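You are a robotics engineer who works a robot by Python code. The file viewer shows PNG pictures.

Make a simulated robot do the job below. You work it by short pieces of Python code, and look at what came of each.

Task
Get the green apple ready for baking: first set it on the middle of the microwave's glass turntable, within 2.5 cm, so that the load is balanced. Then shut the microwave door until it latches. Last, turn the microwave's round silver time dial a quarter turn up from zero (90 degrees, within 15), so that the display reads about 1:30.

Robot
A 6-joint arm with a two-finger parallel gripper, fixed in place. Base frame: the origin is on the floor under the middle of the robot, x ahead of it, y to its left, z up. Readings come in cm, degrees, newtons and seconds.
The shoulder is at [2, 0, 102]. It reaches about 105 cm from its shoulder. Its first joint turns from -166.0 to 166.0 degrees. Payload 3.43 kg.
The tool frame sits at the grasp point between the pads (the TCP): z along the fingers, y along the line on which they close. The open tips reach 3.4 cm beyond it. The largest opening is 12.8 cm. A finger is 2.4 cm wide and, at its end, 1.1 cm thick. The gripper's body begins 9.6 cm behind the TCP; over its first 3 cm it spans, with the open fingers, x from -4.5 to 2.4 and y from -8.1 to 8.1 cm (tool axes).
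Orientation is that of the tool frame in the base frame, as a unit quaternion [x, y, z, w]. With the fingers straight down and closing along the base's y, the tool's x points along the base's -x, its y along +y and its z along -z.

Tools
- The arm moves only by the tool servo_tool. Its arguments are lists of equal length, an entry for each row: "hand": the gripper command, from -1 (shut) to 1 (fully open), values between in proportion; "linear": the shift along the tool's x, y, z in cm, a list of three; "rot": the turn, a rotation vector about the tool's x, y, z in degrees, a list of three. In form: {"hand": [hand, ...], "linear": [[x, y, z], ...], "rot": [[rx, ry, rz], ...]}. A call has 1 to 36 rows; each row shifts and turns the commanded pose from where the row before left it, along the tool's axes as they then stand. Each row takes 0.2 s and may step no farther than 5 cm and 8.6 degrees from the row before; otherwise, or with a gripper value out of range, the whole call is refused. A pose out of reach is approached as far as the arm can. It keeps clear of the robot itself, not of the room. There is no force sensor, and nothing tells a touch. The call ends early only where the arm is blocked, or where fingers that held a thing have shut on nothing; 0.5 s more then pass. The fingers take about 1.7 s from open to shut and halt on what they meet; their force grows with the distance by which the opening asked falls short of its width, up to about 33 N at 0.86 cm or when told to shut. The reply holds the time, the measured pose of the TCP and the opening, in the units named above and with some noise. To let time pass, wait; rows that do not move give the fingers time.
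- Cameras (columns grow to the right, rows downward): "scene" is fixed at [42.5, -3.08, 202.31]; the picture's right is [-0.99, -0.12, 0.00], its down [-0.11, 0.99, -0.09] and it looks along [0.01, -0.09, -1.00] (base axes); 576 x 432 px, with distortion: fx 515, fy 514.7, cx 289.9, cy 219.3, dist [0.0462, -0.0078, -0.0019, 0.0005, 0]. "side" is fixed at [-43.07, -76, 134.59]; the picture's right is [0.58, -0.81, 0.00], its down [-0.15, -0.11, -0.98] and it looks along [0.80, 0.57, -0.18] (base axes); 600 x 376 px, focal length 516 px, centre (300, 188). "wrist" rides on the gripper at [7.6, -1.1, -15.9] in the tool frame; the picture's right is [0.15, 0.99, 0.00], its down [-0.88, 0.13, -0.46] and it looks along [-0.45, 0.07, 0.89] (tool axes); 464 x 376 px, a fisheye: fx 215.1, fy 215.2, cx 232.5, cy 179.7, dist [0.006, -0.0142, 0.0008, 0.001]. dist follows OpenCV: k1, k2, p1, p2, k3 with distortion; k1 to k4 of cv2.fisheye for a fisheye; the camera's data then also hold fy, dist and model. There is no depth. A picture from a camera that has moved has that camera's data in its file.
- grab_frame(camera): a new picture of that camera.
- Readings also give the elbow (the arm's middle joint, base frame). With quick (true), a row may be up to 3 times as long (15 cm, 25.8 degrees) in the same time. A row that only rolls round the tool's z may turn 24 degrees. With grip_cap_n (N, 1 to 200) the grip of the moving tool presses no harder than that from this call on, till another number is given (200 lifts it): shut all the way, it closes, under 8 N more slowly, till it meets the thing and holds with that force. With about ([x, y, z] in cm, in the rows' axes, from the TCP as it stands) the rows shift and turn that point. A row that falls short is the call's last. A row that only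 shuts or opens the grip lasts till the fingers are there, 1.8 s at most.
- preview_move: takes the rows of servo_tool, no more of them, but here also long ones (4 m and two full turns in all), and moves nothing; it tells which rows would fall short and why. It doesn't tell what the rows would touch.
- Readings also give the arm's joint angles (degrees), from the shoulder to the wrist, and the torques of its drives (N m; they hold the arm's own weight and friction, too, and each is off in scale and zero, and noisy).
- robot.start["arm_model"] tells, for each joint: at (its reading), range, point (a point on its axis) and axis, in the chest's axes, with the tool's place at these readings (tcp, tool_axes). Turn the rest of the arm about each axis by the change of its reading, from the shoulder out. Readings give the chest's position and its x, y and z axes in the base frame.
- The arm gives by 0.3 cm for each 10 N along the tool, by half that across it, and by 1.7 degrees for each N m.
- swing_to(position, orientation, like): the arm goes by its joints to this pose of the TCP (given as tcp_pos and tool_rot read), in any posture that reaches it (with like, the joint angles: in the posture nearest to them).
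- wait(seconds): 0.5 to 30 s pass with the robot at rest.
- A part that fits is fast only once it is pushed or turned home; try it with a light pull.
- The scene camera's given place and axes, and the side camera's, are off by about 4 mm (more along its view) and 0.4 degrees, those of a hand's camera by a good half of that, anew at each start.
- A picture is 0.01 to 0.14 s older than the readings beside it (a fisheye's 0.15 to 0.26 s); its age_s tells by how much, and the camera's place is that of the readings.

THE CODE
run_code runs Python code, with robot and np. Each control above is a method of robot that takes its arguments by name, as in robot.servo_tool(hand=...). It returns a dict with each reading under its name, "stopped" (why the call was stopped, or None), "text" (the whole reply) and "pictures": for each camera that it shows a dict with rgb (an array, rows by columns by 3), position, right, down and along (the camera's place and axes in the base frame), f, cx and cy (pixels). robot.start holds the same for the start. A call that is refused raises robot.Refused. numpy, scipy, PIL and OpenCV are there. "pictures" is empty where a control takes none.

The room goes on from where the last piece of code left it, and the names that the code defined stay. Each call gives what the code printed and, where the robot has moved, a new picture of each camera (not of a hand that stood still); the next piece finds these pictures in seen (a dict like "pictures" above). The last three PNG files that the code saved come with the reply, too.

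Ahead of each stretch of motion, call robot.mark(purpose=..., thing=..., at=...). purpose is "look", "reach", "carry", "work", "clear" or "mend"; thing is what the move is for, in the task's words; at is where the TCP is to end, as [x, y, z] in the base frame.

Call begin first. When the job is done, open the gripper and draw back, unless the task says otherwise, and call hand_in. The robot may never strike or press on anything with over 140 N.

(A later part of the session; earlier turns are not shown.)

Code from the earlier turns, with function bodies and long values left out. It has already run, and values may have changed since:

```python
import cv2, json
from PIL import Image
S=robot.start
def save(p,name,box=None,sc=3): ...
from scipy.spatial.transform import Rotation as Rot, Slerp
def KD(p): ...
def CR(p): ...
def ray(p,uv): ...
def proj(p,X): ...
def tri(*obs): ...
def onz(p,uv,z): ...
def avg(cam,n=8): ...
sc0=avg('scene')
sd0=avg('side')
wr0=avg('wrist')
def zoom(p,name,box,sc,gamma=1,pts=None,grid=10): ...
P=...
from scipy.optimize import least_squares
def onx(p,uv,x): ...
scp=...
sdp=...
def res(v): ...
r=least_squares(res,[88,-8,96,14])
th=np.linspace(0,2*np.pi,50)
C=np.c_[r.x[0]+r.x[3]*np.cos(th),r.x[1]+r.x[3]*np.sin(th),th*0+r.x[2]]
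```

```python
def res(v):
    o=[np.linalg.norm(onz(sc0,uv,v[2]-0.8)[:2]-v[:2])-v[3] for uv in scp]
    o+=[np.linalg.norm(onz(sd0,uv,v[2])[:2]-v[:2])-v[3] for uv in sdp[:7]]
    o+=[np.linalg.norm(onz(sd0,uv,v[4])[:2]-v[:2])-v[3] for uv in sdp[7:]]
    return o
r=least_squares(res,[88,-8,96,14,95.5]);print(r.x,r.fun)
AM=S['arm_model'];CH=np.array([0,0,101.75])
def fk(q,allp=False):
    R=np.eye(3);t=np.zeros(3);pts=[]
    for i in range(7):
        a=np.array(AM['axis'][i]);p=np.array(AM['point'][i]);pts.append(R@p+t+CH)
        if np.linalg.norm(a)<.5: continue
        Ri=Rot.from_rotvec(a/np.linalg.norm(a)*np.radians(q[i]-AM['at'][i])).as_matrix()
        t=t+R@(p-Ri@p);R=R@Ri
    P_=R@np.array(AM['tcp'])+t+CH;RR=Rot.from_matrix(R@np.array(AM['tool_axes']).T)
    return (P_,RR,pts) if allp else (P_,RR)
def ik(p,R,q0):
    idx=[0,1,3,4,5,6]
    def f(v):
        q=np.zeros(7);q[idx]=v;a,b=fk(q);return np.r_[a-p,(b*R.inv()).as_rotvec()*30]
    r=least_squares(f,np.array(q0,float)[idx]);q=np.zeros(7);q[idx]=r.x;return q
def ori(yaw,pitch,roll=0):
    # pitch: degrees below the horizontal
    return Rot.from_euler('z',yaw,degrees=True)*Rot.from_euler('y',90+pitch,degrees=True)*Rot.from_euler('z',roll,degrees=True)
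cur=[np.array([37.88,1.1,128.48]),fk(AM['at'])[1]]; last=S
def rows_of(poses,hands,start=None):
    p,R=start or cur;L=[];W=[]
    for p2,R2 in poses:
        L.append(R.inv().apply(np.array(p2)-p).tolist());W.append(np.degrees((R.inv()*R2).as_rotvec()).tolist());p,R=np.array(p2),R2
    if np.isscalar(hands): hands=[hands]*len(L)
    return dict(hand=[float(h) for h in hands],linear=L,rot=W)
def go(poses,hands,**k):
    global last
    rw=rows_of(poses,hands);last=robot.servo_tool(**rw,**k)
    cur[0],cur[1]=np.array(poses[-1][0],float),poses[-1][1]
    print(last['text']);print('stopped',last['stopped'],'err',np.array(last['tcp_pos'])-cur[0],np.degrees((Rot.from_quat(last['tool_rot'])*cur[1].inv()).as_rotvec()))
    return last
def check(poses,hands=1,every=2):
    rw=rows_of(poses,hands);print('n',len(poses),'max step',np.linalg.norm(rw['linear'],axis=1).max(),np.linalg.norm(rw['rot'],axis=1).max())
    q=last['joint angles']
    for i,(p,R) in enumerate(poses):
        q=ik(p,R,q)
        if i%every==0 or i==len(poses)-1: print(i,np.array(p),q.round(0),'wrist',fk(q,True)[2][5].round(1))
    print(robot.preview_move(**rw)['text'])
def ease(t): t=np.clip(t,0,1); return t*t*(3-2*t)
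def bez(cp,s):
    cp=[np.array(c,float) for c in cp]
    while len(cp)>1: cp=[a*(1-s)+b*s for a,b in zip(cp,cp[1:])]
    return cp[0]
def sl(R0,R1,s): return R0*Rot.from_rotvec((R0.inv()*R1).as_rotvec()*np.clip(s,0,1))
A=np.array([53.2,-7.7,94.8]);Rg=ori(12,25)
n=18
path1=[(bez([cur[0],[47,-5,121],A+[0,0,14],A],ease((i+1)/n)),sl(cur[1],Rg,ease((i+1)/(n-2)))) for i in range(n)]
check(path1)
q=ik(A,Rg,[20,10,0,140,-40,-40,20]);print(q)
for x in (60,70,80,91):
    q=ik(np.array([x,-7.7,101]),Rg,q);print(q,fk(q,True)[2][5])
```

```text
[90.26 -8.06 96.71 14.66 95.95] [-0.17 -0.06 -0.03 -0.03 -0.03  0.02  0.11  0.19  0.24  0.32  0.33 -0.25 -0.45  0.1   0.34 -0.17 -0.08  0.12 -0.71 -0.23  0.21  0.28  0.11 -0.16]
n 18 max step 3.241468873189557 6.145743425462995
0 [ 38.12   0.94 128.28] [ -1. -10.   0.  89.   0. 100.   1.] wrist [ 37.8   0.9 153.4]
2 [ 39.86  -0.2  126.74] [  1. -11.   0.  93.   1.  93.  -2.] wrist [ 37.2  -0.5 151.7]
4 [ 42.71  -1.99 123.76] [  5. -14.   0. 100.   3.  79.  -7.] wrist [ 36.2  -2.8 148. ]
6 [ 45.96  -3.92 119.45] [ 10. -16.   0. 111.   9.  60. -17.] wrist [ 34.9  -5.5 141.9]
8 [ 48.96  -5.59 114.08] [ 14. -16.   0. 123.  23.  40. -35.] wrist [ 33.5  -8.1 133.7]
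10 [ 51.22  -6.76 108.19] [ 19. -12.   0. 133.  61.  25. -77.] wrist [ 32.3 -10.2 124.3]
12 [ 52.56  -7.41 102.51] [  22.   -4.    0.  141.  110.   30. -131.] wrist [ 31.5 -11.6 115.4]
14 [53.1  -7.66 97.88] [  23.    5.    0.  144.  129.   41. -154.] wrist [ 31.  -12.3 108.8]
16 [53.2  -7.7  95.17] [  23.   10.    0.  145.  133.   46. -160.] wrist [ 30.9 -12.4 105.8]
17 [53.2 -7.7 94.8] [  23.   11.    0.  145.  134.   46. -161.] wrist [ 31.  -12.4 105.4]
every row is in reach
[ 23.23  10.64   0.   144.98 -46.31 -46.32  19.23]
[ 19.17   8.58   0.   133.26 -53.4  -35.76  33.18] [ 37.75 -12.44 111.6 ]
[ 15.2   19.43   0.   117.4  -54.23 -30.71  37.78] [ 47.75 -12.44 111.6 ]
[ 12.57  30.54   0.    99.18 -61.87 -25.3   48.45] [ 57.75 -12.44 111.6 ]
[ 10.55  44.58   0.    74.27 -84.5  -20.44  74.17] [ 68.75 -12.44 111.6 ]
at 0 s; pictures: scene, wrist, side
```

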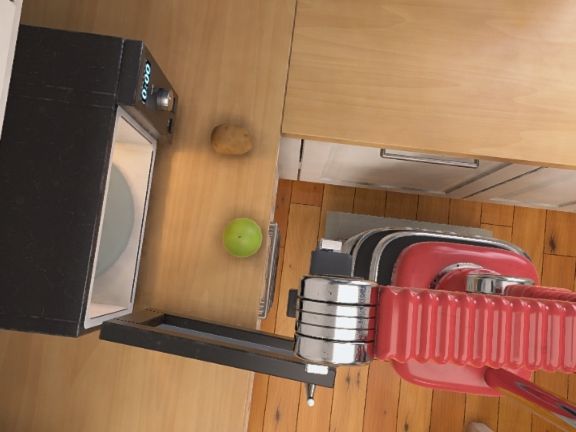

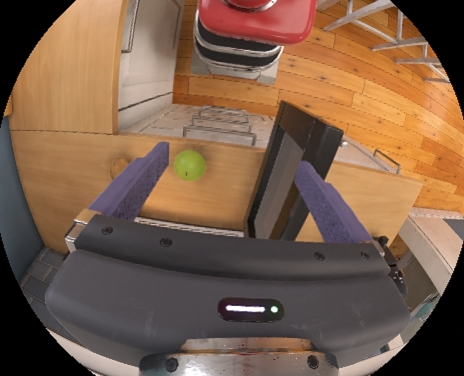

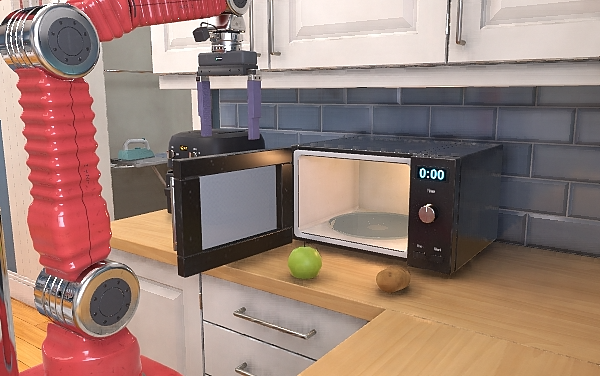

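```python
robot.mark(purpose='reach',thing='green apple',at=A.tolist())
go(path1,1);
```

```text
time: 5.0
tcp_pos: [53.24, -7.59, 94.99]
tool_rot: [-0.087, 0.84, 0.057, 0.532]
gripper_width: 12.81
joint angles: [23.3, 10.1, 0.0, 144.9, 132.8, 45.7, -159.8]
joint torques: [0.04, -15.83, -0.23, -5.71, 0.2, 1.07, 0.13]
elbow: [11.96, -4.14, 140.47]
joints allow a turn about the tool's z of: [330.0, -10.0]
chest position: [-0.01, 0.08, 101.78]
chest axes: [[1.0, 0.0, -0.0002], [0.0, 1.0, 0.0], [0.0002, 0.0, 1.0]]
stopped None err [0.04 0.11 0.19] [ 0.12  0.32 -0.06]
at 5 s; pictures: scene, wrist, side
```

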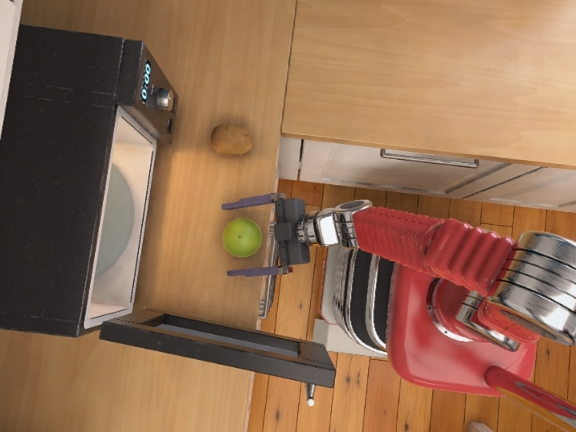

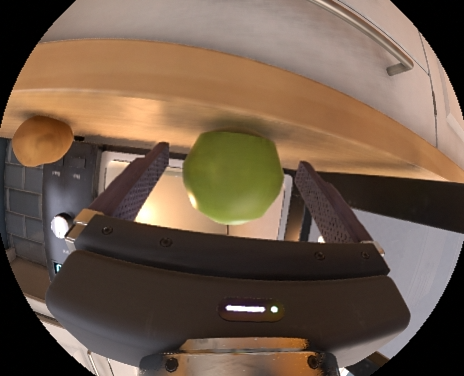

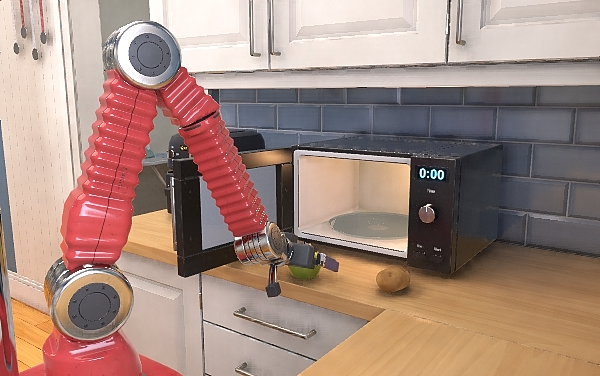

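```python
sc1=avg('scene',4);sd1=avg('side',4);wr1=avg('wrist',4)
def toolpts(pts,r=None):
    r=r or last
    return Rot.from_quat(r['tool_rot']).apply(np.array(pts,float))+r['tcp_pos']
TP=[[0,0,0],[1.2,6.4,3.4],[-1.2,6.4,3.4],[1.2,-6.4,3.4],[-1.2,-6.4,3.4],[1.2,-7.5,3.4],[-1.2,-7.5,3.4],[7.6,-1.1,-15.9],[0,0,-25.1]]
X=toolpts(TP)
zoom(sc1,'a.png',(205,180,385,290),8,0.8,proj(sc1,X))
zoom(sd1,'b.png',(220,210,350,310),10,0.7,proj(sd1,X))
zoom(wr1,'c.png',(30,90,340,290),5,0.7,proj(wr1,np.r_[X[:7],[[68.77,-31.41,106.69],[74.13,10.61,93.29],[71.1,-36.78,92.38],[71.08,-26.05,92.61]]]))
print(tri((sc0,P['apple'][0]),(wr1,(233.3,176.5))))
print(tri((sc0,P['dial face'][0]),(wr1,(58,227))))
```

```text
(array([53.04, -7.49, 95.11]), array([0.01, 0.01]))
(array([ 68.54, -31.24, 106.9 ]), array([0.12, 0.12]))
at 5 s; pictures: a.png, b.png, c.png
```

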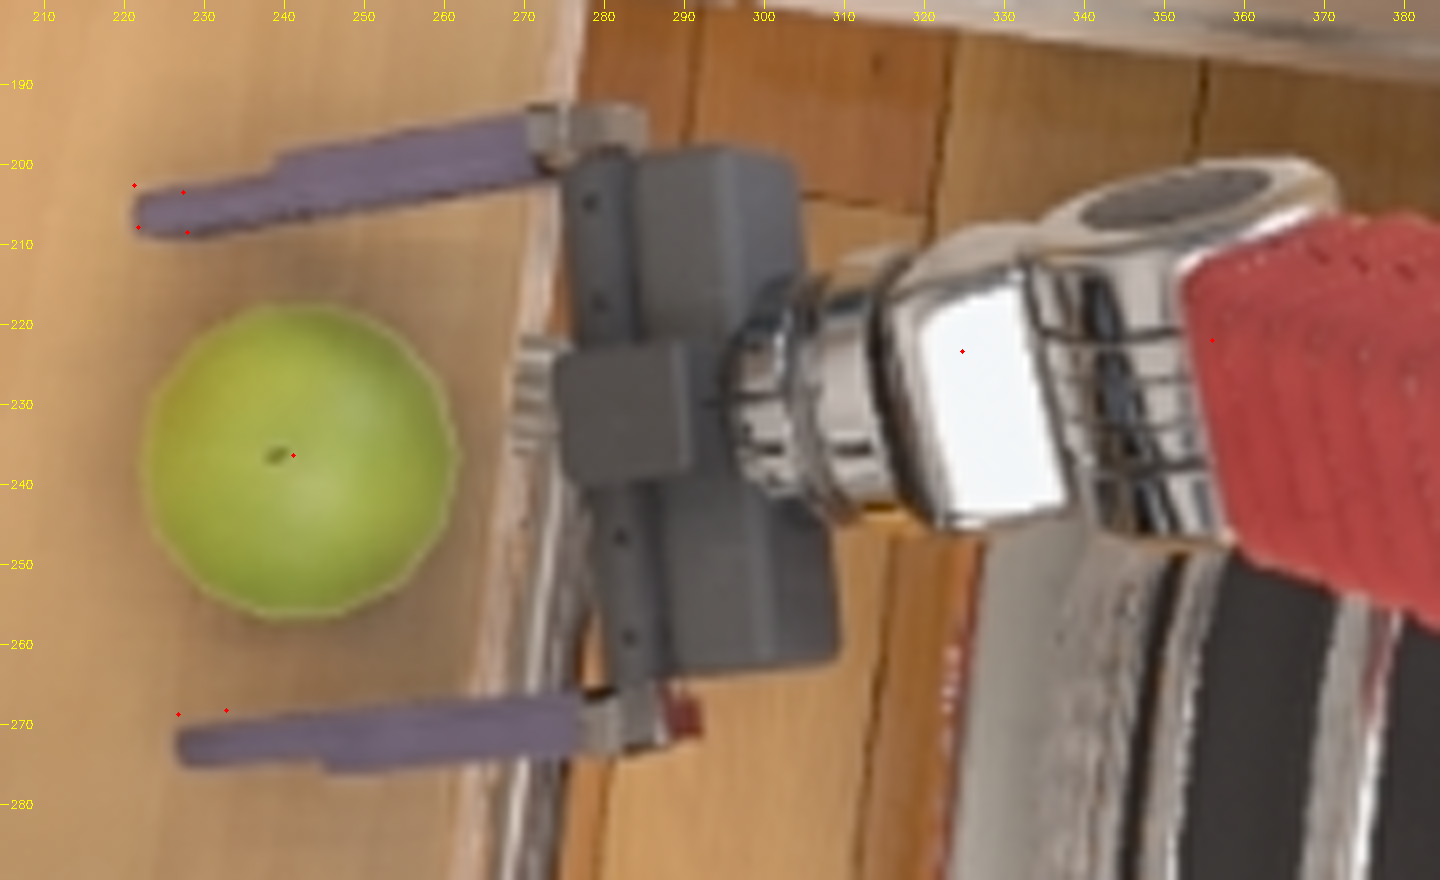

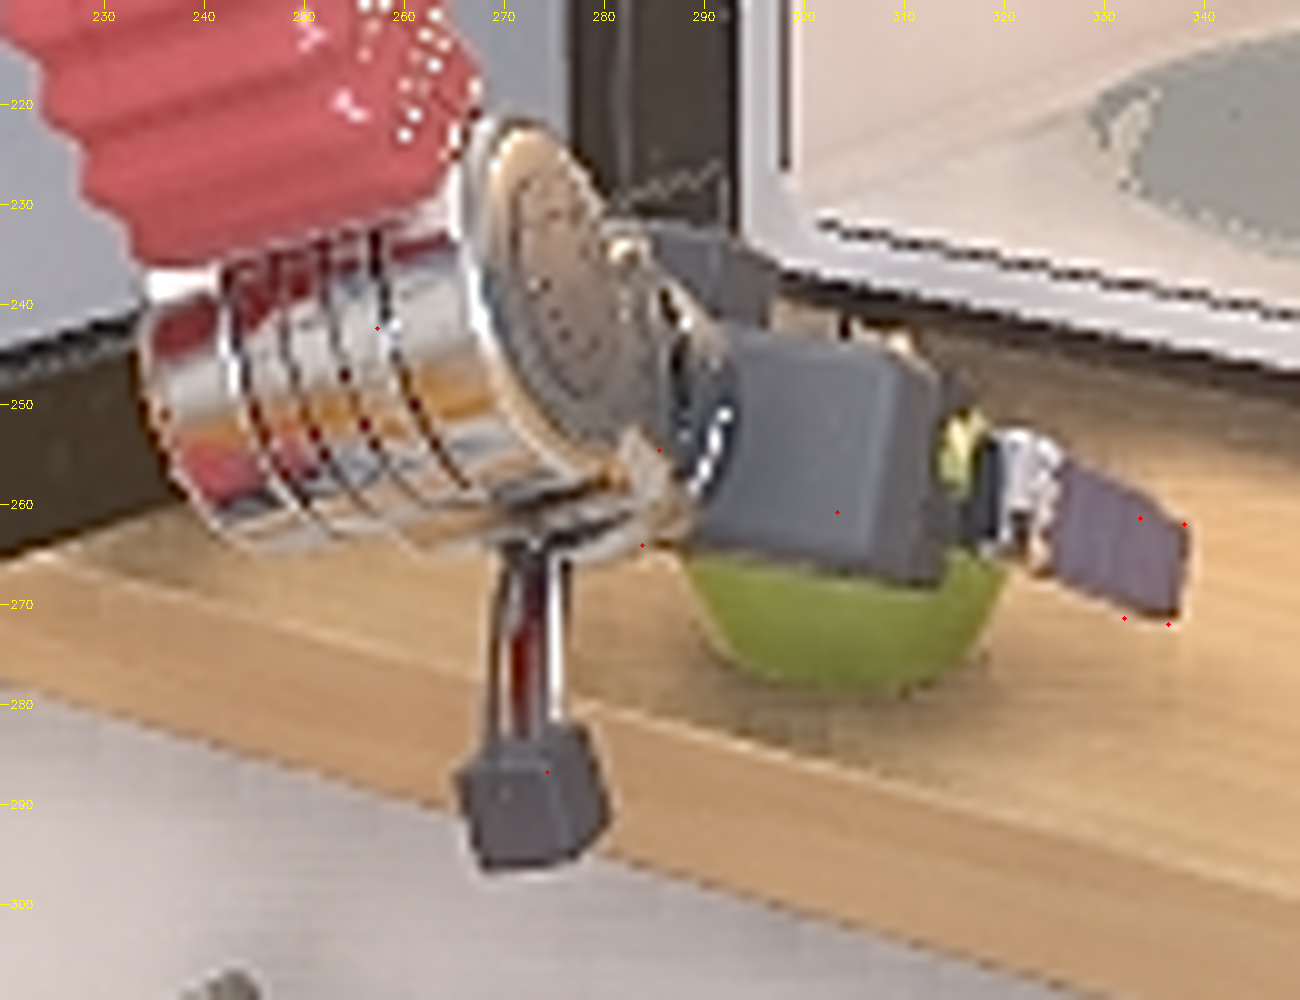

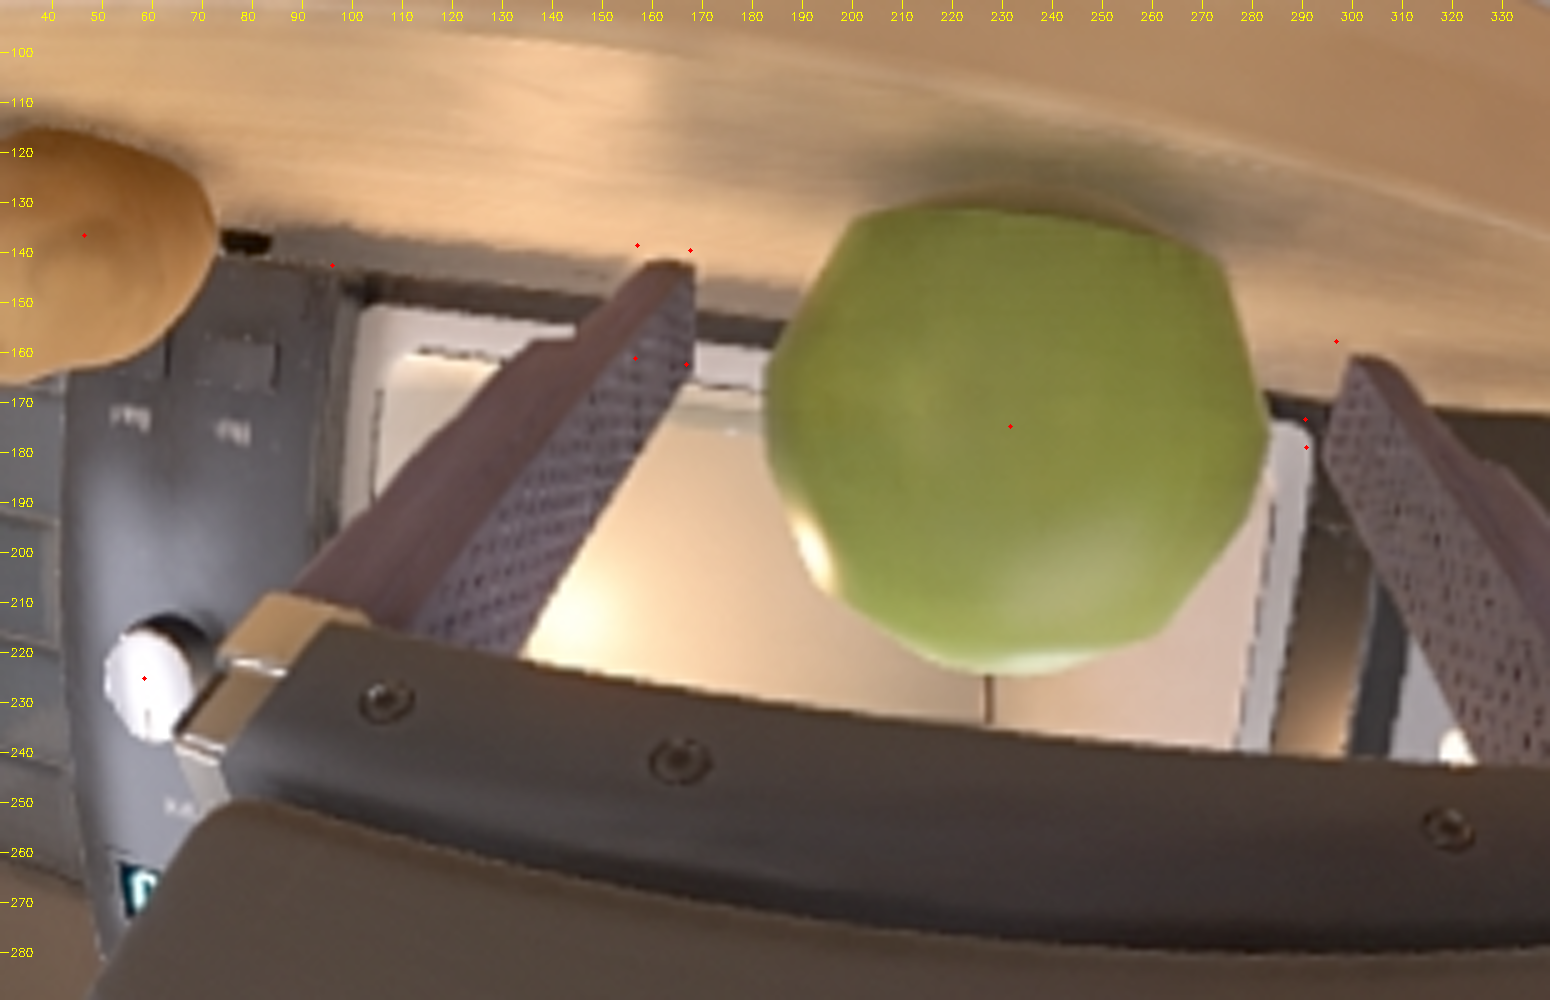

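```python
go([(A,Rg)],-1,grip_cap_n=18)
if 7.3<last['gripper_width']<8.8:
    B=np.array([74,-7.7,102.0]);n=12
    robot.mark(purpose='carry',thing='green apple',at=[90.7,-7.7,100.2])
    path=[(bez([A,A+[1,0,7],B-[14,0,0],B],ease((i+1)/n)),Rg) for i in range(n)]
    go(path,-1)
```

```text
time: 7.7
tcp_pos: [53.29, -7.59, 94.99]
tool_rot: [-0.087, 0.839, 0.057, 0.534]
gripper_width: 8.33
joint angles: [23.3, 10.2, 0.0, 144.9, 133.0, 46.0, -159.9]
joint torques: [-0.14, -15.32, -0.29, -5.79, 0.09, 0.82, 0.15]
elbow: [12.06, -4.31, 140.38]
joints allow a turn about the tool's z of: [330.0, -10.0]
chest position: [-0.01, 0.08, 101.78]
chest axes: [[1.0, 0.0, -0.0002], [0.0, 1.0, 0.0], [0.0002, 0.0, 1.0]]
stopped None err [0.09 0.11 0.19] [ 0.15  0.06 -0.06]
time: 10.6
tcp_pos: [73.9, -7.63, 102.26]
tool_rot: [-0.089, 0.839, 0.059, 0.533]
gripper_width: 8.32
joint angles: [14.2, 22.5, 0.0, 110.1, 120.6, 27.9, -135.5]
joint torques: [-0.26, -27.79, -0.27, -9.19, 0.62, 1.2, 0.06]
elbow: [20.7, -4.59, 137.19]
joints allow a turn about the tool's z of: [310.0, -30.0]
chest position: [0.01, 0.08, 101.78]
chest axes: [[1.0, 0.0, -0.0004], [0.0, 1.0, 0.0], [0.0004, 0.0, 1.0]]
stopped None err [-0.1   0.07  0.26] [0.21 0.17 0.26]
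at 11 s; pictures: scene, wrist, side
```

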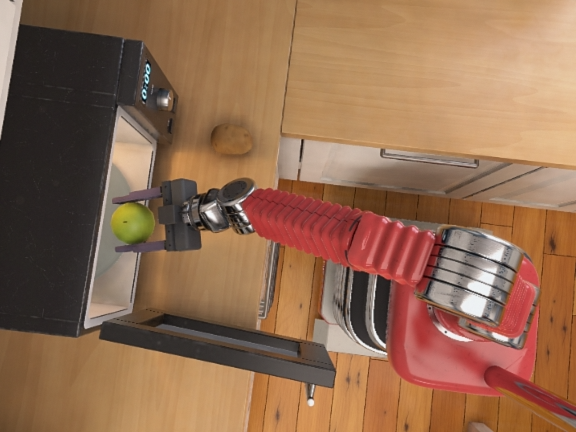

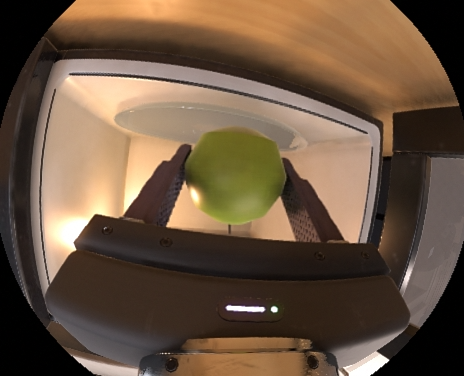

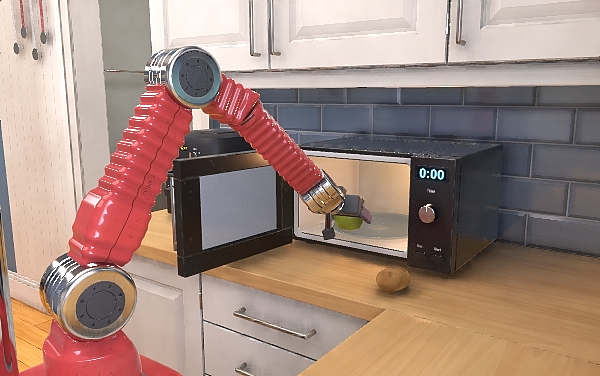

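```python
wr2=avg('wrist',6)
def circ(x,y,z,r,n=60):
    th=np.linspace(0,2*np.pi,n);return np.c_[x+r*np.cos(th),y+r*np.sin(th),th*0+z]
zoom(wr2,'a.png',(100,70,320,180),7,1.5)
zoom(wr2,'b.png',(100,70,320,180),7,1.5,proj(wr2,np.r_[circ(90.6,-7.7,96.7,14.8),circ(90.6,-7.7,95.2,3,12)]))
```

```text
at 11 s; pictures: a.png, b.png
```

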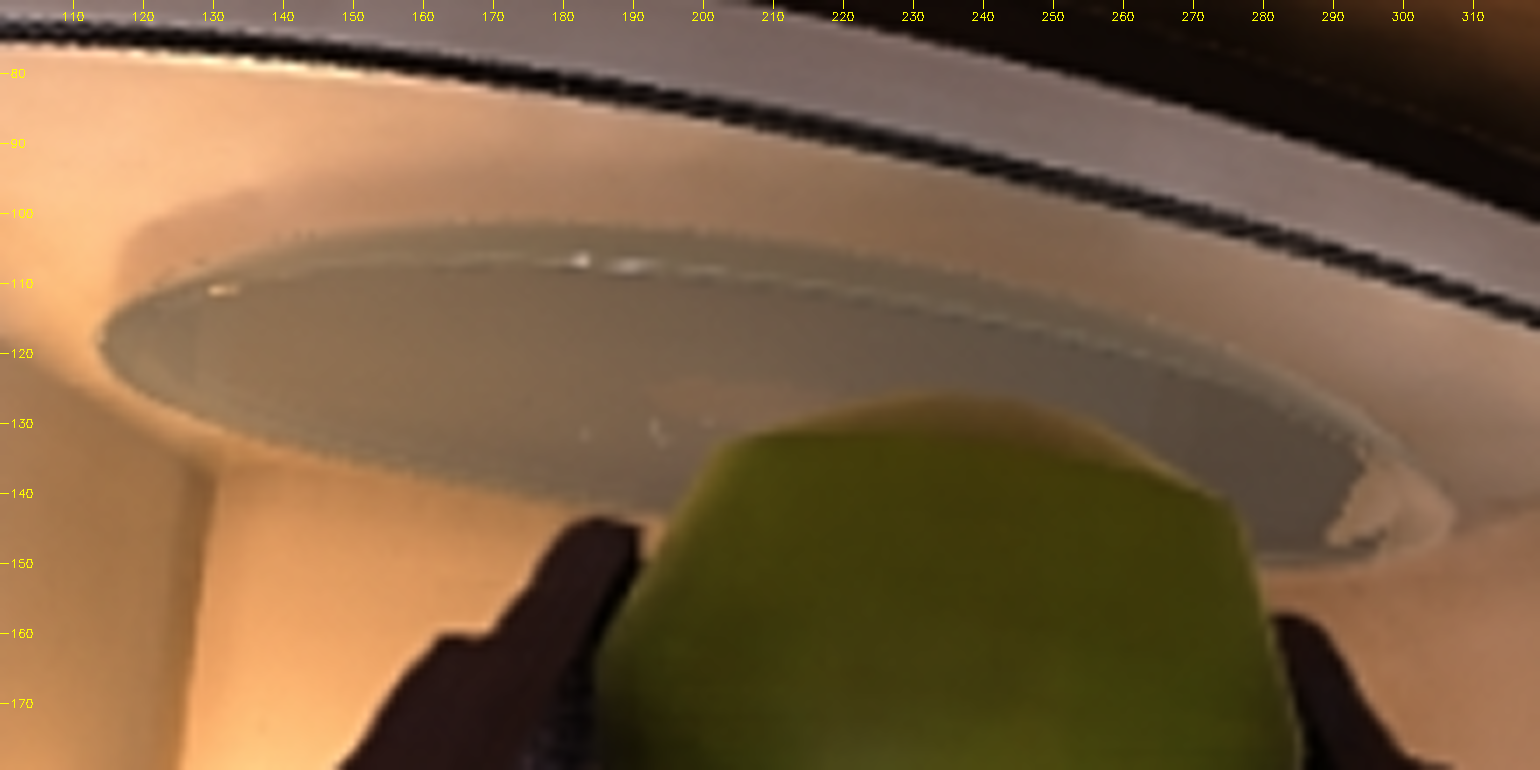

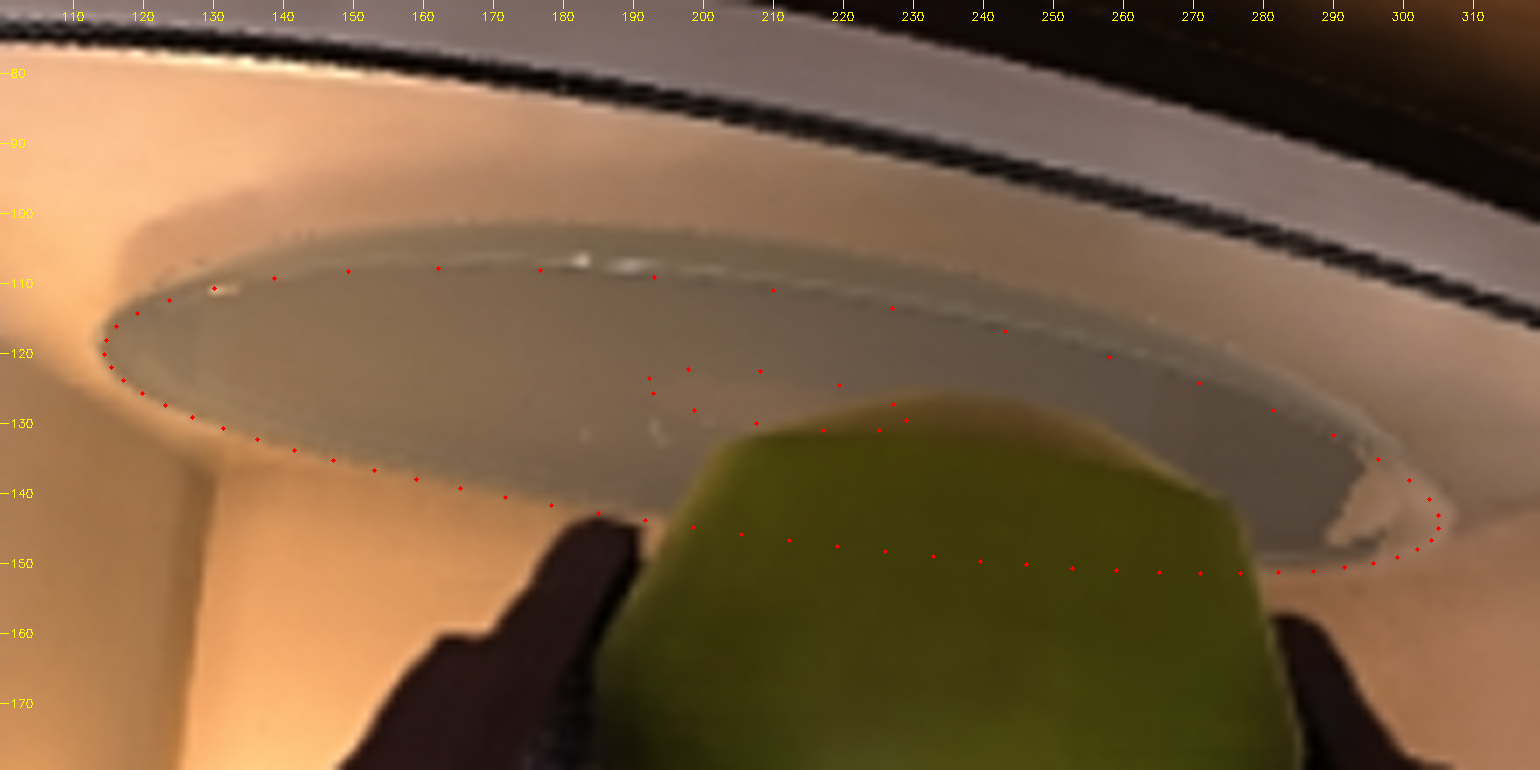

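```python
T=np.array([90.7,-7.7,100.3]);n=11
path=[(bez([B,B+[10,0,0],T+[0,0,2.0],T],ease((i+1)/n)),Rg) for i in range(n)]
check(path,-1,3)
go(path,-1)
wr3=avg('wrist',4);sd3=avg('side',4)
zoom(wr3,'a.png',(160,95,310,185),9,1.0)
zoom(sd3,'b.png',(290,140,420,260),9,0.9)
```

```text
n 11 max step 2.9029576254657843 0.0
0 [ 74.69  -7.7  102.  ] [  14.   24.    0.  109.  121.   28. -136.] wrist [ 52.4 -12.4 112.6]
3 [ 82.03  -7.7  102.01] [  12.   32.    0.   95.  113.   24. -126.] wrist [ 59.8 -12.4 112.6]
6 [ 88.98  -7.7  101.55] [  11.   41.    0.   79.  100.   21. -111.] wrist [ 66.7 -12.4 112.2]
9 [ 90.69  -7.7  100.44] [  11.   44.    0.   75.   98.   21. -109.] wrist [ 68.4 -12.4 111. ]
10 [ 90.7  -7.7 100.3] [  11.   45.    0.   75.   98.   21. -109.] wrist [ 68.4 -12.4 110.9]
every row is in reach
time: 13.0
tcp_pos: [90.65, -7.62, 100.41]
tool_rot: [-0.088, 0.839, 0.058, 0.534]
gripper_width: 8.32
joint angles: [10.6, 44.2, 0.0, 75.6, 98.0, 20.8, -108.4]
joint torques: [-0.39, -37.37, -0.31, -10.26, 0.54, 0.58, 0.12]
elbow: [32.07, -5.74, 127.82]
joints allow a turn about the tool's z of: [280.0, -60.0]
chest position: [0.03, 0.08, 101.78]
chest axes: [[1.0, 0.0, -0.0006], [0.0, 1.0, 0.0], [0.0006, 0.0, 1.0]]
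stopped None err [-0.05  0.08  0.11] [0.18 0.07 0.1 ]
at 13 s; pictures: scene, wrist, side, a.png, b.png
```

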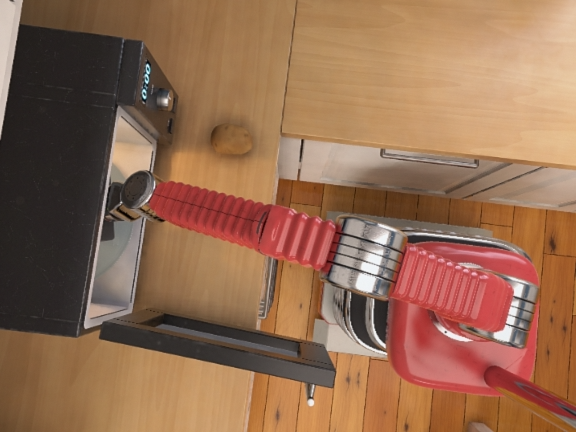

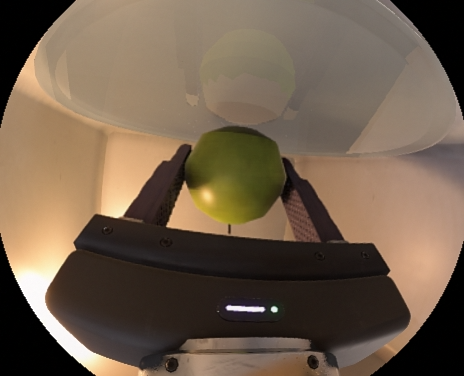

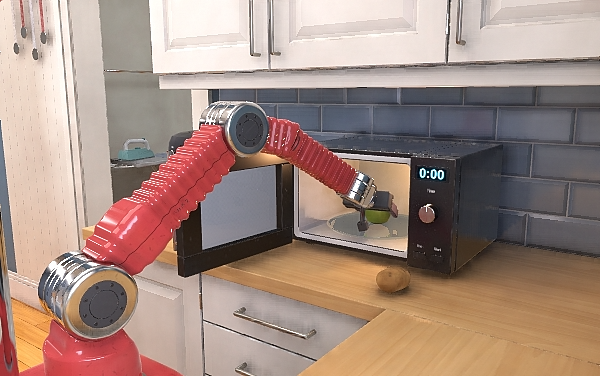

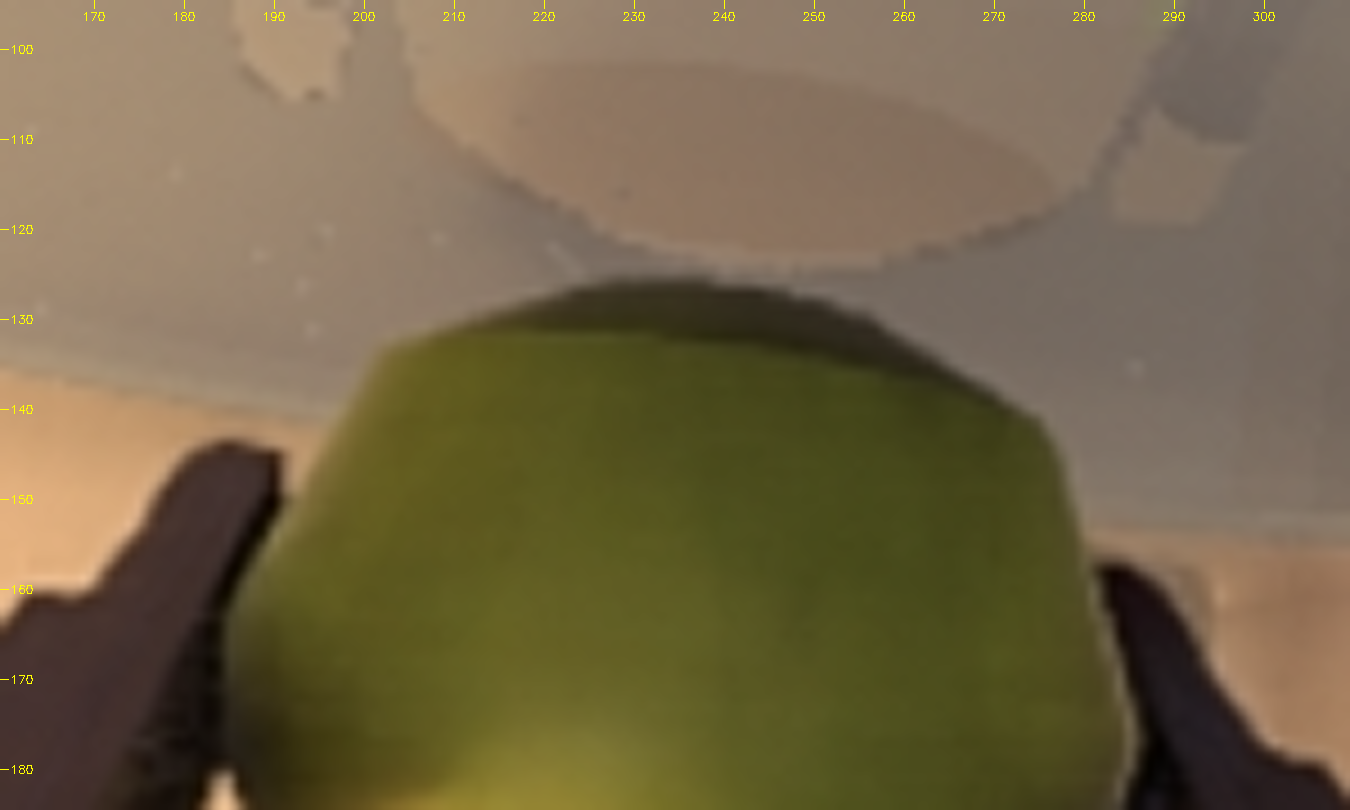

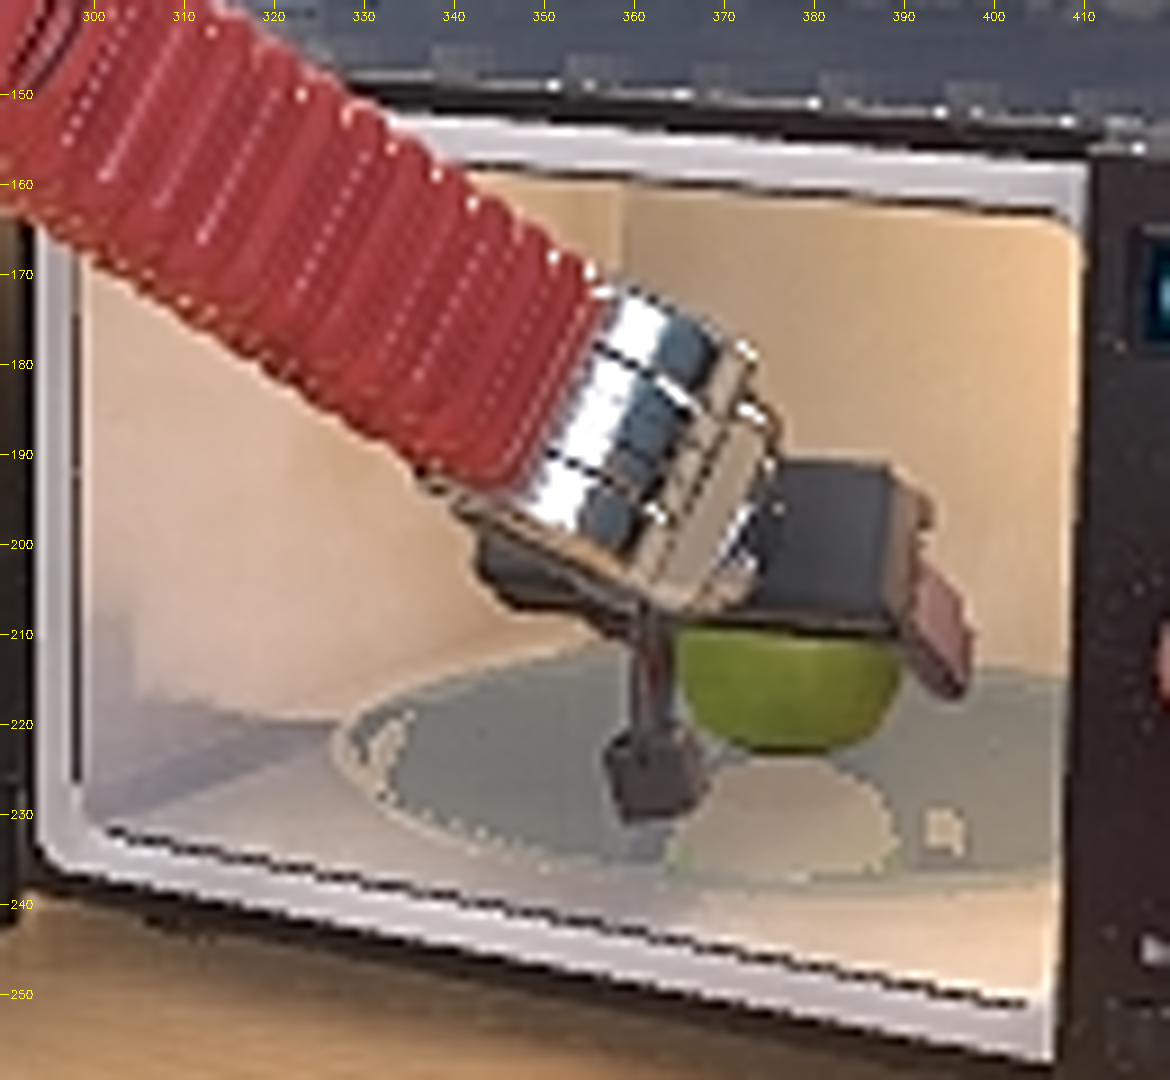

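```python
T2=T-[0,0,0.42]
go([(T-[0,0,0.25],Rg),(T2,Rg)],-1)
zoom(robot.grab_frame(camera='wrist')['pictures']['wrist'],'a.png',(160,95,310,185),7,1.0)
robot.mark(purpose='clear',thing='green apple',at=[66,-11,104])
go([(T2,Rg)],0.8)
zoom(avg('wrist',3),'b.png',(150,60,320,240),6,1.0)
```

```text
time: 13.7
tcp_pos: [90.61, -7.53, 100.11]
tool_rot: [-0.087, 0.839, 0.057, 0.534]
gripper_width: 8.32
joint angles: [10.6, 44.4, 0.0, 75.7, 98.7, 20.8, -109.1]
joint torques: [-0.12, -32.47, -0.19, -8.21, 0.13, 0.12, 0.09]
elbow: [32.23, -5.86, 127.24]
joints allow a turn about the tool's z of: [280.0, -60.0]
chest position: [0.02, 0.08, 101.78]
chest axes: [[1.0, 0.0, -0.0005], [0.0, 1.0, 0.0], [0.0005, 0.0, 1.0]]
stopped None err [-0.09  0.17  0.23] [ 0.15  0.06 -0.06]
time: 15.0
tcp_pos: [90.6, -7.59, 99.9]
tool_rot: [-0.087, 0.839, 0.057, 0.534]
gripper_width: 11.52
joint angles: [10.6, 44.6, 0.0, 75.7, 99.1, 20.8, -109.6]
joint torques: [-0.07, -35.98, -0.27, -9.19, 0.45, 0.44, 0.07]
elbow: [32.21, -5.82, 127.62]
joints allow a turn about the tool's z of: [280.0, -60.0]
chest position: [0.02, 0.08, 101.78]
chest axes: [[1.0, 0.0, -0.0005], [0.0, 1.0, 0.0], [0.0005, 0.0, 1.0]]
stopped None err [-0.1   0.11  0.02] [ 0.15  0.06 -0.06]
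at 15 s; pictures: scene, wrist, side, a.png, b.png
```

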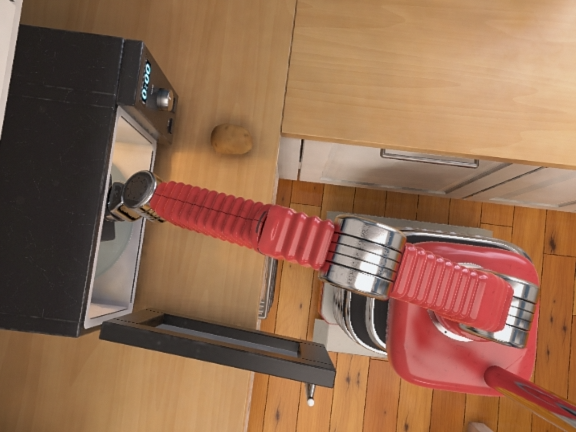

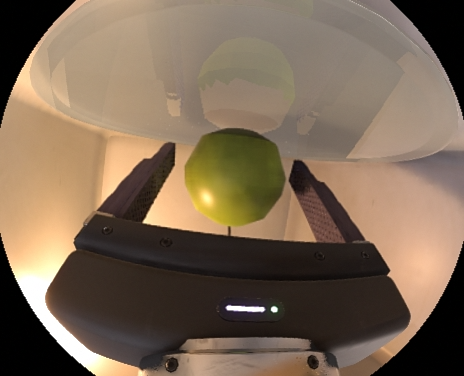

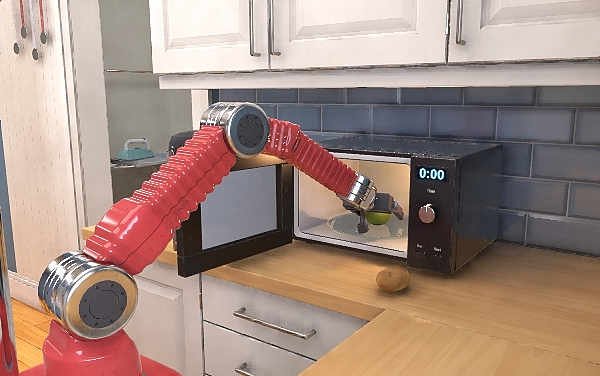

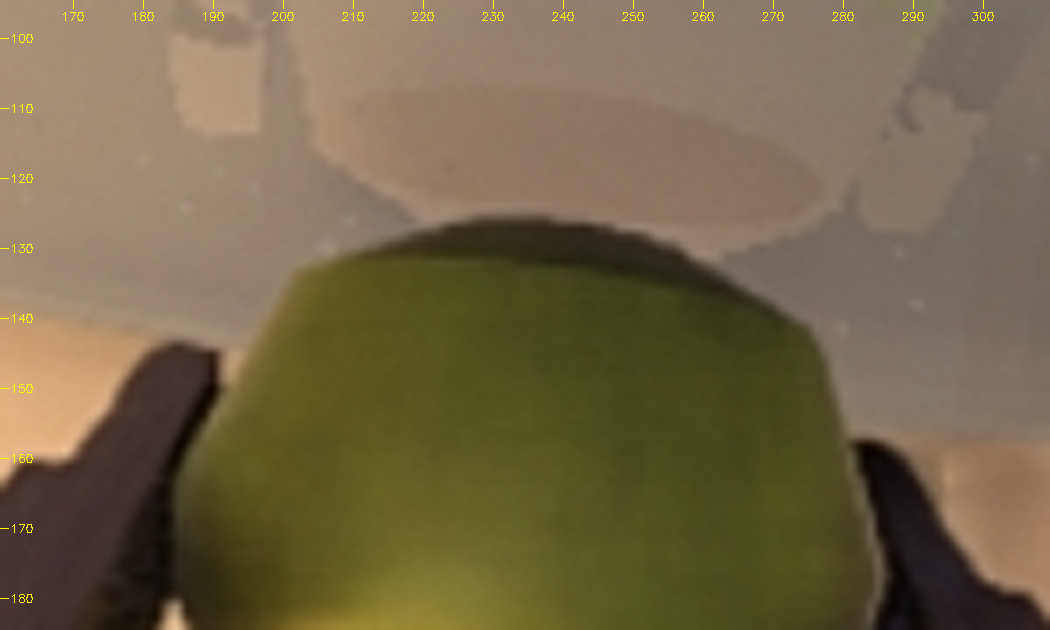

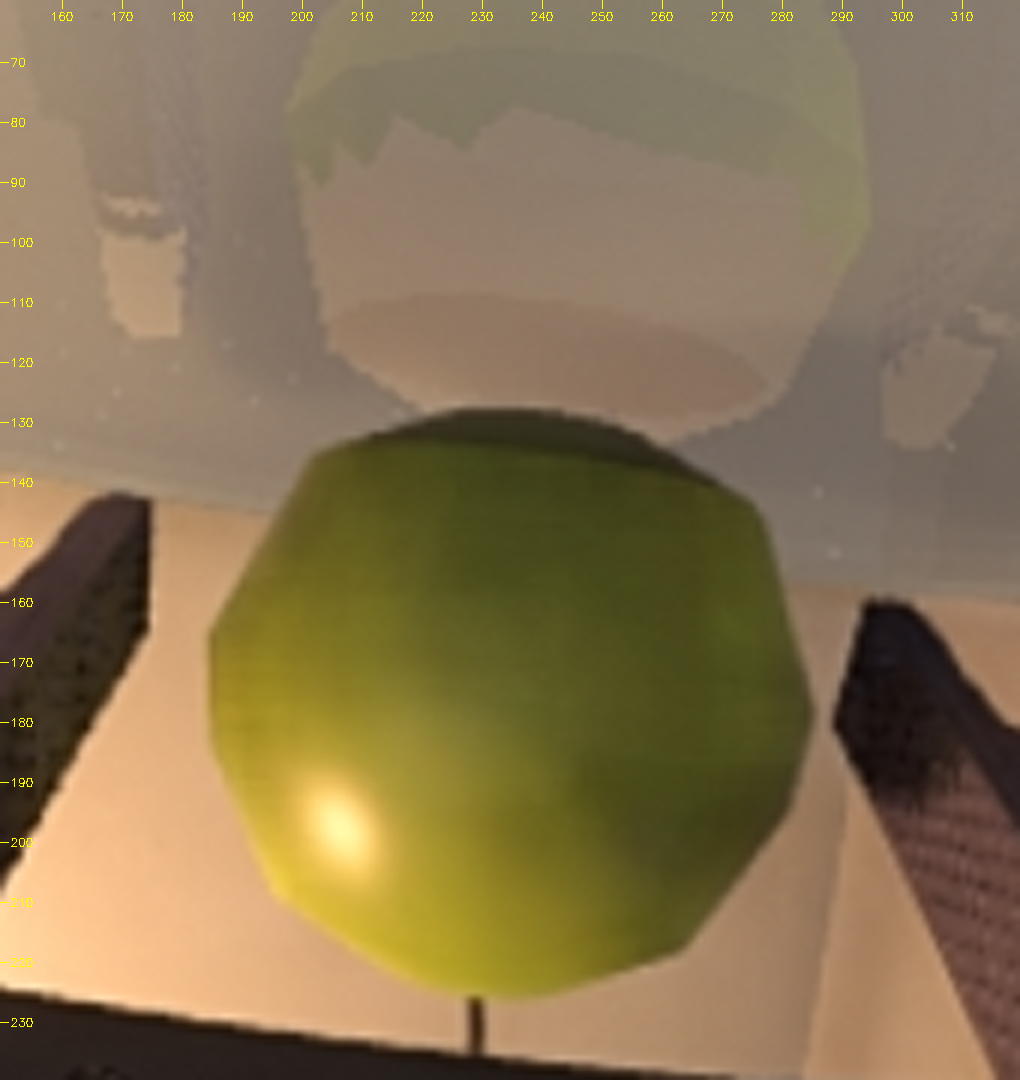

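```python
from scipy.interpolate import CubicSpline, PchipInterpolator
H=np.array([70.95,11.95,0])
def dn(phi):
    f=np.radians(phi);return np.array([-np.sin(f),-np.cos(f),0]),np.array([-np.cos(f),np.sin(f),0])
def boxd(X,lo,hi):
    lo=np.array(lo);hi=np.array(hi);q=np.abs(X-(lo+hi)/2)-(hi-lo)/2
    return np.linalg.norm(np.maximum(q,0),axis=1)+np.minimum(q.max(1),0)
def grid3(xs,ys,zs): return np.array(np.meshgrid(xs,ys,zs)).reshape(3,-1).T
def parts(p,R,q,w):
    o={}
    o['fing']=(R.apply(np.r_[grid3([-1.2,1.2],[-w/2-1.1,-w/2,w/2,w/2+1.1],np.linspace(0,3.4,4)),grid3([-1.2,1.2],[-w/2-1.7,-w/2,w/2,w/2+1.7],np.linspace(-9.6,-.3,8))])+p,0)
    o['body']=(R.apply(np.r_[grid3([-2.6,2.6],np.linspace(-8.1,8.1,9),[-9.6,-12,-15]),grid3([-4.5],[-2,2],[-9.6,-13])])+p,0)
    o['cam']=(R.apply([[8.2,-1.1,-17]])+p,2.2)
    o['wrist']=(R.apply([[0,0,-18.5],[0,0,-25.1]])+p,np.array([4.5,5.7]))
    pts=fk(q,True)[2];s=np.linspace(0,1,10)[:,None]
    o['fore']=(pts[4]*(1-s)+pts[5]*s,5.5);o['upper']=(pts[1]*(1-s)+pts[3]*s,9)
    return o
def obst(X,phi):
    d,nn=dn(phi);L=np.c_[(X-H)@d,(X-H)@nn,X[:,2]]
    return dict(door=boxd(L,[0,-2.6,92.4],[37.6,0,119.7]),handle=boxd(L,[34.1,0,96.5],[35.5,4.5,115.5]),
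      mw=np.maximum(boxd(X,[73.8,-36.9,91],[112,12.1,119.8]),-boxd(X,[60,-24.6,95.1],[108,9.3,117])),panel=boxd(X,[70.9,-36.9,92],[74,-25.9,119.8]),
      dial=boxd(X,[68.6,-33.4,104.7],[71,-29.2,108.9]),
      plate=np.maximum(np.hypot(X[:,0]-90.6,X[:,1]+7.6)-15,X[:,2]-96.6),apple=np.linalg.norm(X-[90.5,-7.5,100],axis=1)-4.2,
      cab=boxd(X,[76,-200,133],[120,200,220]),counter=np.minimum(boxd(X,[47.8,-200,0],[120,200,91]),boxd(X,[-100,-200,0],[120,-31.8,91])),potato=boxd(X,[54,-31.7,91],[62.7,-25,96.6]))
def clear(poses,ws,phis):
    q=last['joint angles'];m={}
    for i,(p,R) in enumerate(poses):
        q=ik(p,R,q);w=ws if np.isscalar(ws) else ws[i];ph=phis if np.isscalar(phis) else phis[i]
        for k,(X,r) in parts(np.array(p),R,q,w).items():
            for o,d in obst(X,ph).items():
                v=(d-r).min()
                if v<m.get((k,o),(99,))[0]: m[(k,o)]=(round(float(v),2),i)
    print({k:v for k,v in m.items() if v[0]<4.5})
TIPS=grid3([-1.2,1.2],[-1.1,1.1],[3.4])
def push_pose(phi,gap=0,r=27.5,z=116.3):
    s=np.clip(phi/95,0,1);R=ori(-14-16*s,20+25*s);d,nn=dn(phi)
    off=R.apply(TIPS);tc=R.apply([0,0,3.4])
    p=H+r*d+[0,0,z]-tc;p=p+nn*(gap-((p+off-H)@nn).min());return p,R
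P0,R0=push_pose(95,2.5);print(P0)
def spline(W,n,acc=0.2):
    W=np.array(W,float);s=np.r_[0,np.cumsum(np.linalg.norm(np.diff(W,axis=0),axis=1))];cs=CubicSpline(s/s[-1],W,bc_type='natural')
    u=prof(n,acc);return cs(u),u,s/s[-1]
def prof(n,acc=0.2,dec=None):
    dec=dec or acc;t=(np.arange(n)+.5)/n;v=np.minimum(1,np.minimum(t/acc,(1-t)/dec));return np.cumsum(v)/v.sum()
W=[T2,[81,-9.4,101.2],[69,-9.5,103.5],[58,-5,114],[50,4,125],[44.5,14,126],P0]
pp,u,ks=spline(W,30,0.17);print(ks)
path2=[(p,ori(12-42*ease((s-.25)/.65),25+20*ease((s-.27)/.55))) for p,s in zip(pp,u)]
hands2=[0.8 if s<0.2 else -1 for s in u]
ws=np.clip(11.5-np.cumsum(np.array(hands2)<0)*1.3+4,0,11.5)
check(path2,hands2,3);clear(path2,ws,95)
phis=np.linspace(95,0,20);arc=[push_pose(f) for f in phis]
clear(arc,0,phis)
q=ik(*path2[-1],[-40,0,0,110,50,60,-60])
for f,(p,R) in list(zip(phis,arc))[::3]+[(0,arc[-1])]: q=ik(p,R,q);print(f,p,q.round())
for roll in (0,45,90): q=ik(np.array([67,-31.3,106.8]),ori(0,0,roll),q);print(roll,q)
```

```text
[ 41.81  19.39 118.7 ]
[0.   0.13 0.29 0.51 0.72 0.87 1.  ]
n 30 max step 3.2643473899954185 4.449482025170008
0 [90.42 -7.76 99.92] [  11.   44.    0.   76.  100.   21. -111.] wrist [ 68.2 -12.5 110.5]
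3 [ 86.13  -8.6  100.55] [  12.   39.    0.   86.  108.   23. -120.] wrist [ 63.9 -13.3 111.2]
6 [ 77.44  -9.73 101.58] [  15.   28.    0.  103.  116.   28. -131.] wrist [ 55.2 -14.5 112.2]
9 [ 68.69  -9.45 103.64] [  17.   16.    0.  118.  119.   30. -136.] wrist [ 46.4 -13.9 114.3]
12 [ 61.83  -7.31 109.02] [  14.    0.    0.  126.  111.   17. -121.] wrist [ 39.9  -9.2 121.1]
15 [ 56.62  -3.94 116.07] [  3. -12.   0. 124.  -9.  13.  10.] wrist [ 36.1  -1.9 130.4]
18 [ 52.24   0.69 122.52] [-11. -17.   0. 116. -33.  41.  46.] wrist [ 34.1   6.3 139. ]
21 [ 47.72   7.91 126.53] [-28. -15.   0. 107. -40.  64.  64.] wrist [ 31.7  15.8 144.2]
24 [ 43.78  15.42 124.92] [-43. -12.   0. 106. -44.  75.  81.] wrist [ 28.4  24.3 142.7]
27 [ 42.09  18.82 119.82] [-48. -10.   0. 112. -46.  73.  90.] wrist [ 26.7  27.7 137.6]
29 [ 41.81  19.39 118.7 ] [-49.  -9.   0. 113. -47.  73.  92.] wrist [ 26.4  28.3 136.5]
every row is in reach
{('fing', 'door'): (0.94, 25), ('fing', 'handle'): (3.76, 29), ('fing', 'mw'): (2.3, 0), ('fing', 'plate'): (0.8, 0), ('fing', 'apple'): (1.36, 2), ('cam', 'mw'): (2.38, 0), ('cam', 'plate'): (1.93, 0), ('wrist', 'mw'): (0.77, 0), ('fore', 'mw'): (0.97, 0)}
{('fing', 'door'): (-0.0, 17), ('fing', 'handle'): (3.56, 4), ('fing', 'mw'): (2.85, 19)}
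95.0 [ 41.59  16.9  118.7 ] [-47. -12.   0. 116. -47.  71.  90.]
80.0 [ 41.36   9.69 118.53] [-39. -21.   0. 125. -51.  64.  85.]
65.0 [ 43.03   2.62 118.35] [-26. -27.   0. 131. -53.  51.  77.]
50.0 [ 46.55  -3.81 118.16] [ -9. -26.   0. 133. -54.  33.  68.]
35.0 [ 51.69  -9.08 117.96] [  3. -20.   0. 131. -58.  17.  65.]
20.0 [ 58.08 -12.78 117.75] [ 10. -10.   0. 125. -86.   7.  90.]
5.0 [ 64.88 -14.58 117.54] [  12.   -0.    0.  118. -157.    7.  159.]
0 [ 67.19 -14.78 117.46] [  12.    3.    0.  115. -168.    8.  168.]
0 [  38.09   27.8     0.    112.77 -225.43   60.    206.9 ]
45 [  38.09   27.8     0.    112.77 -225.43   60.    251.89]
90 [  38.09   27.8     0.    112.77 -225.43   60.    296.89]
at 15 s; pictures: scene, wrist, side
```

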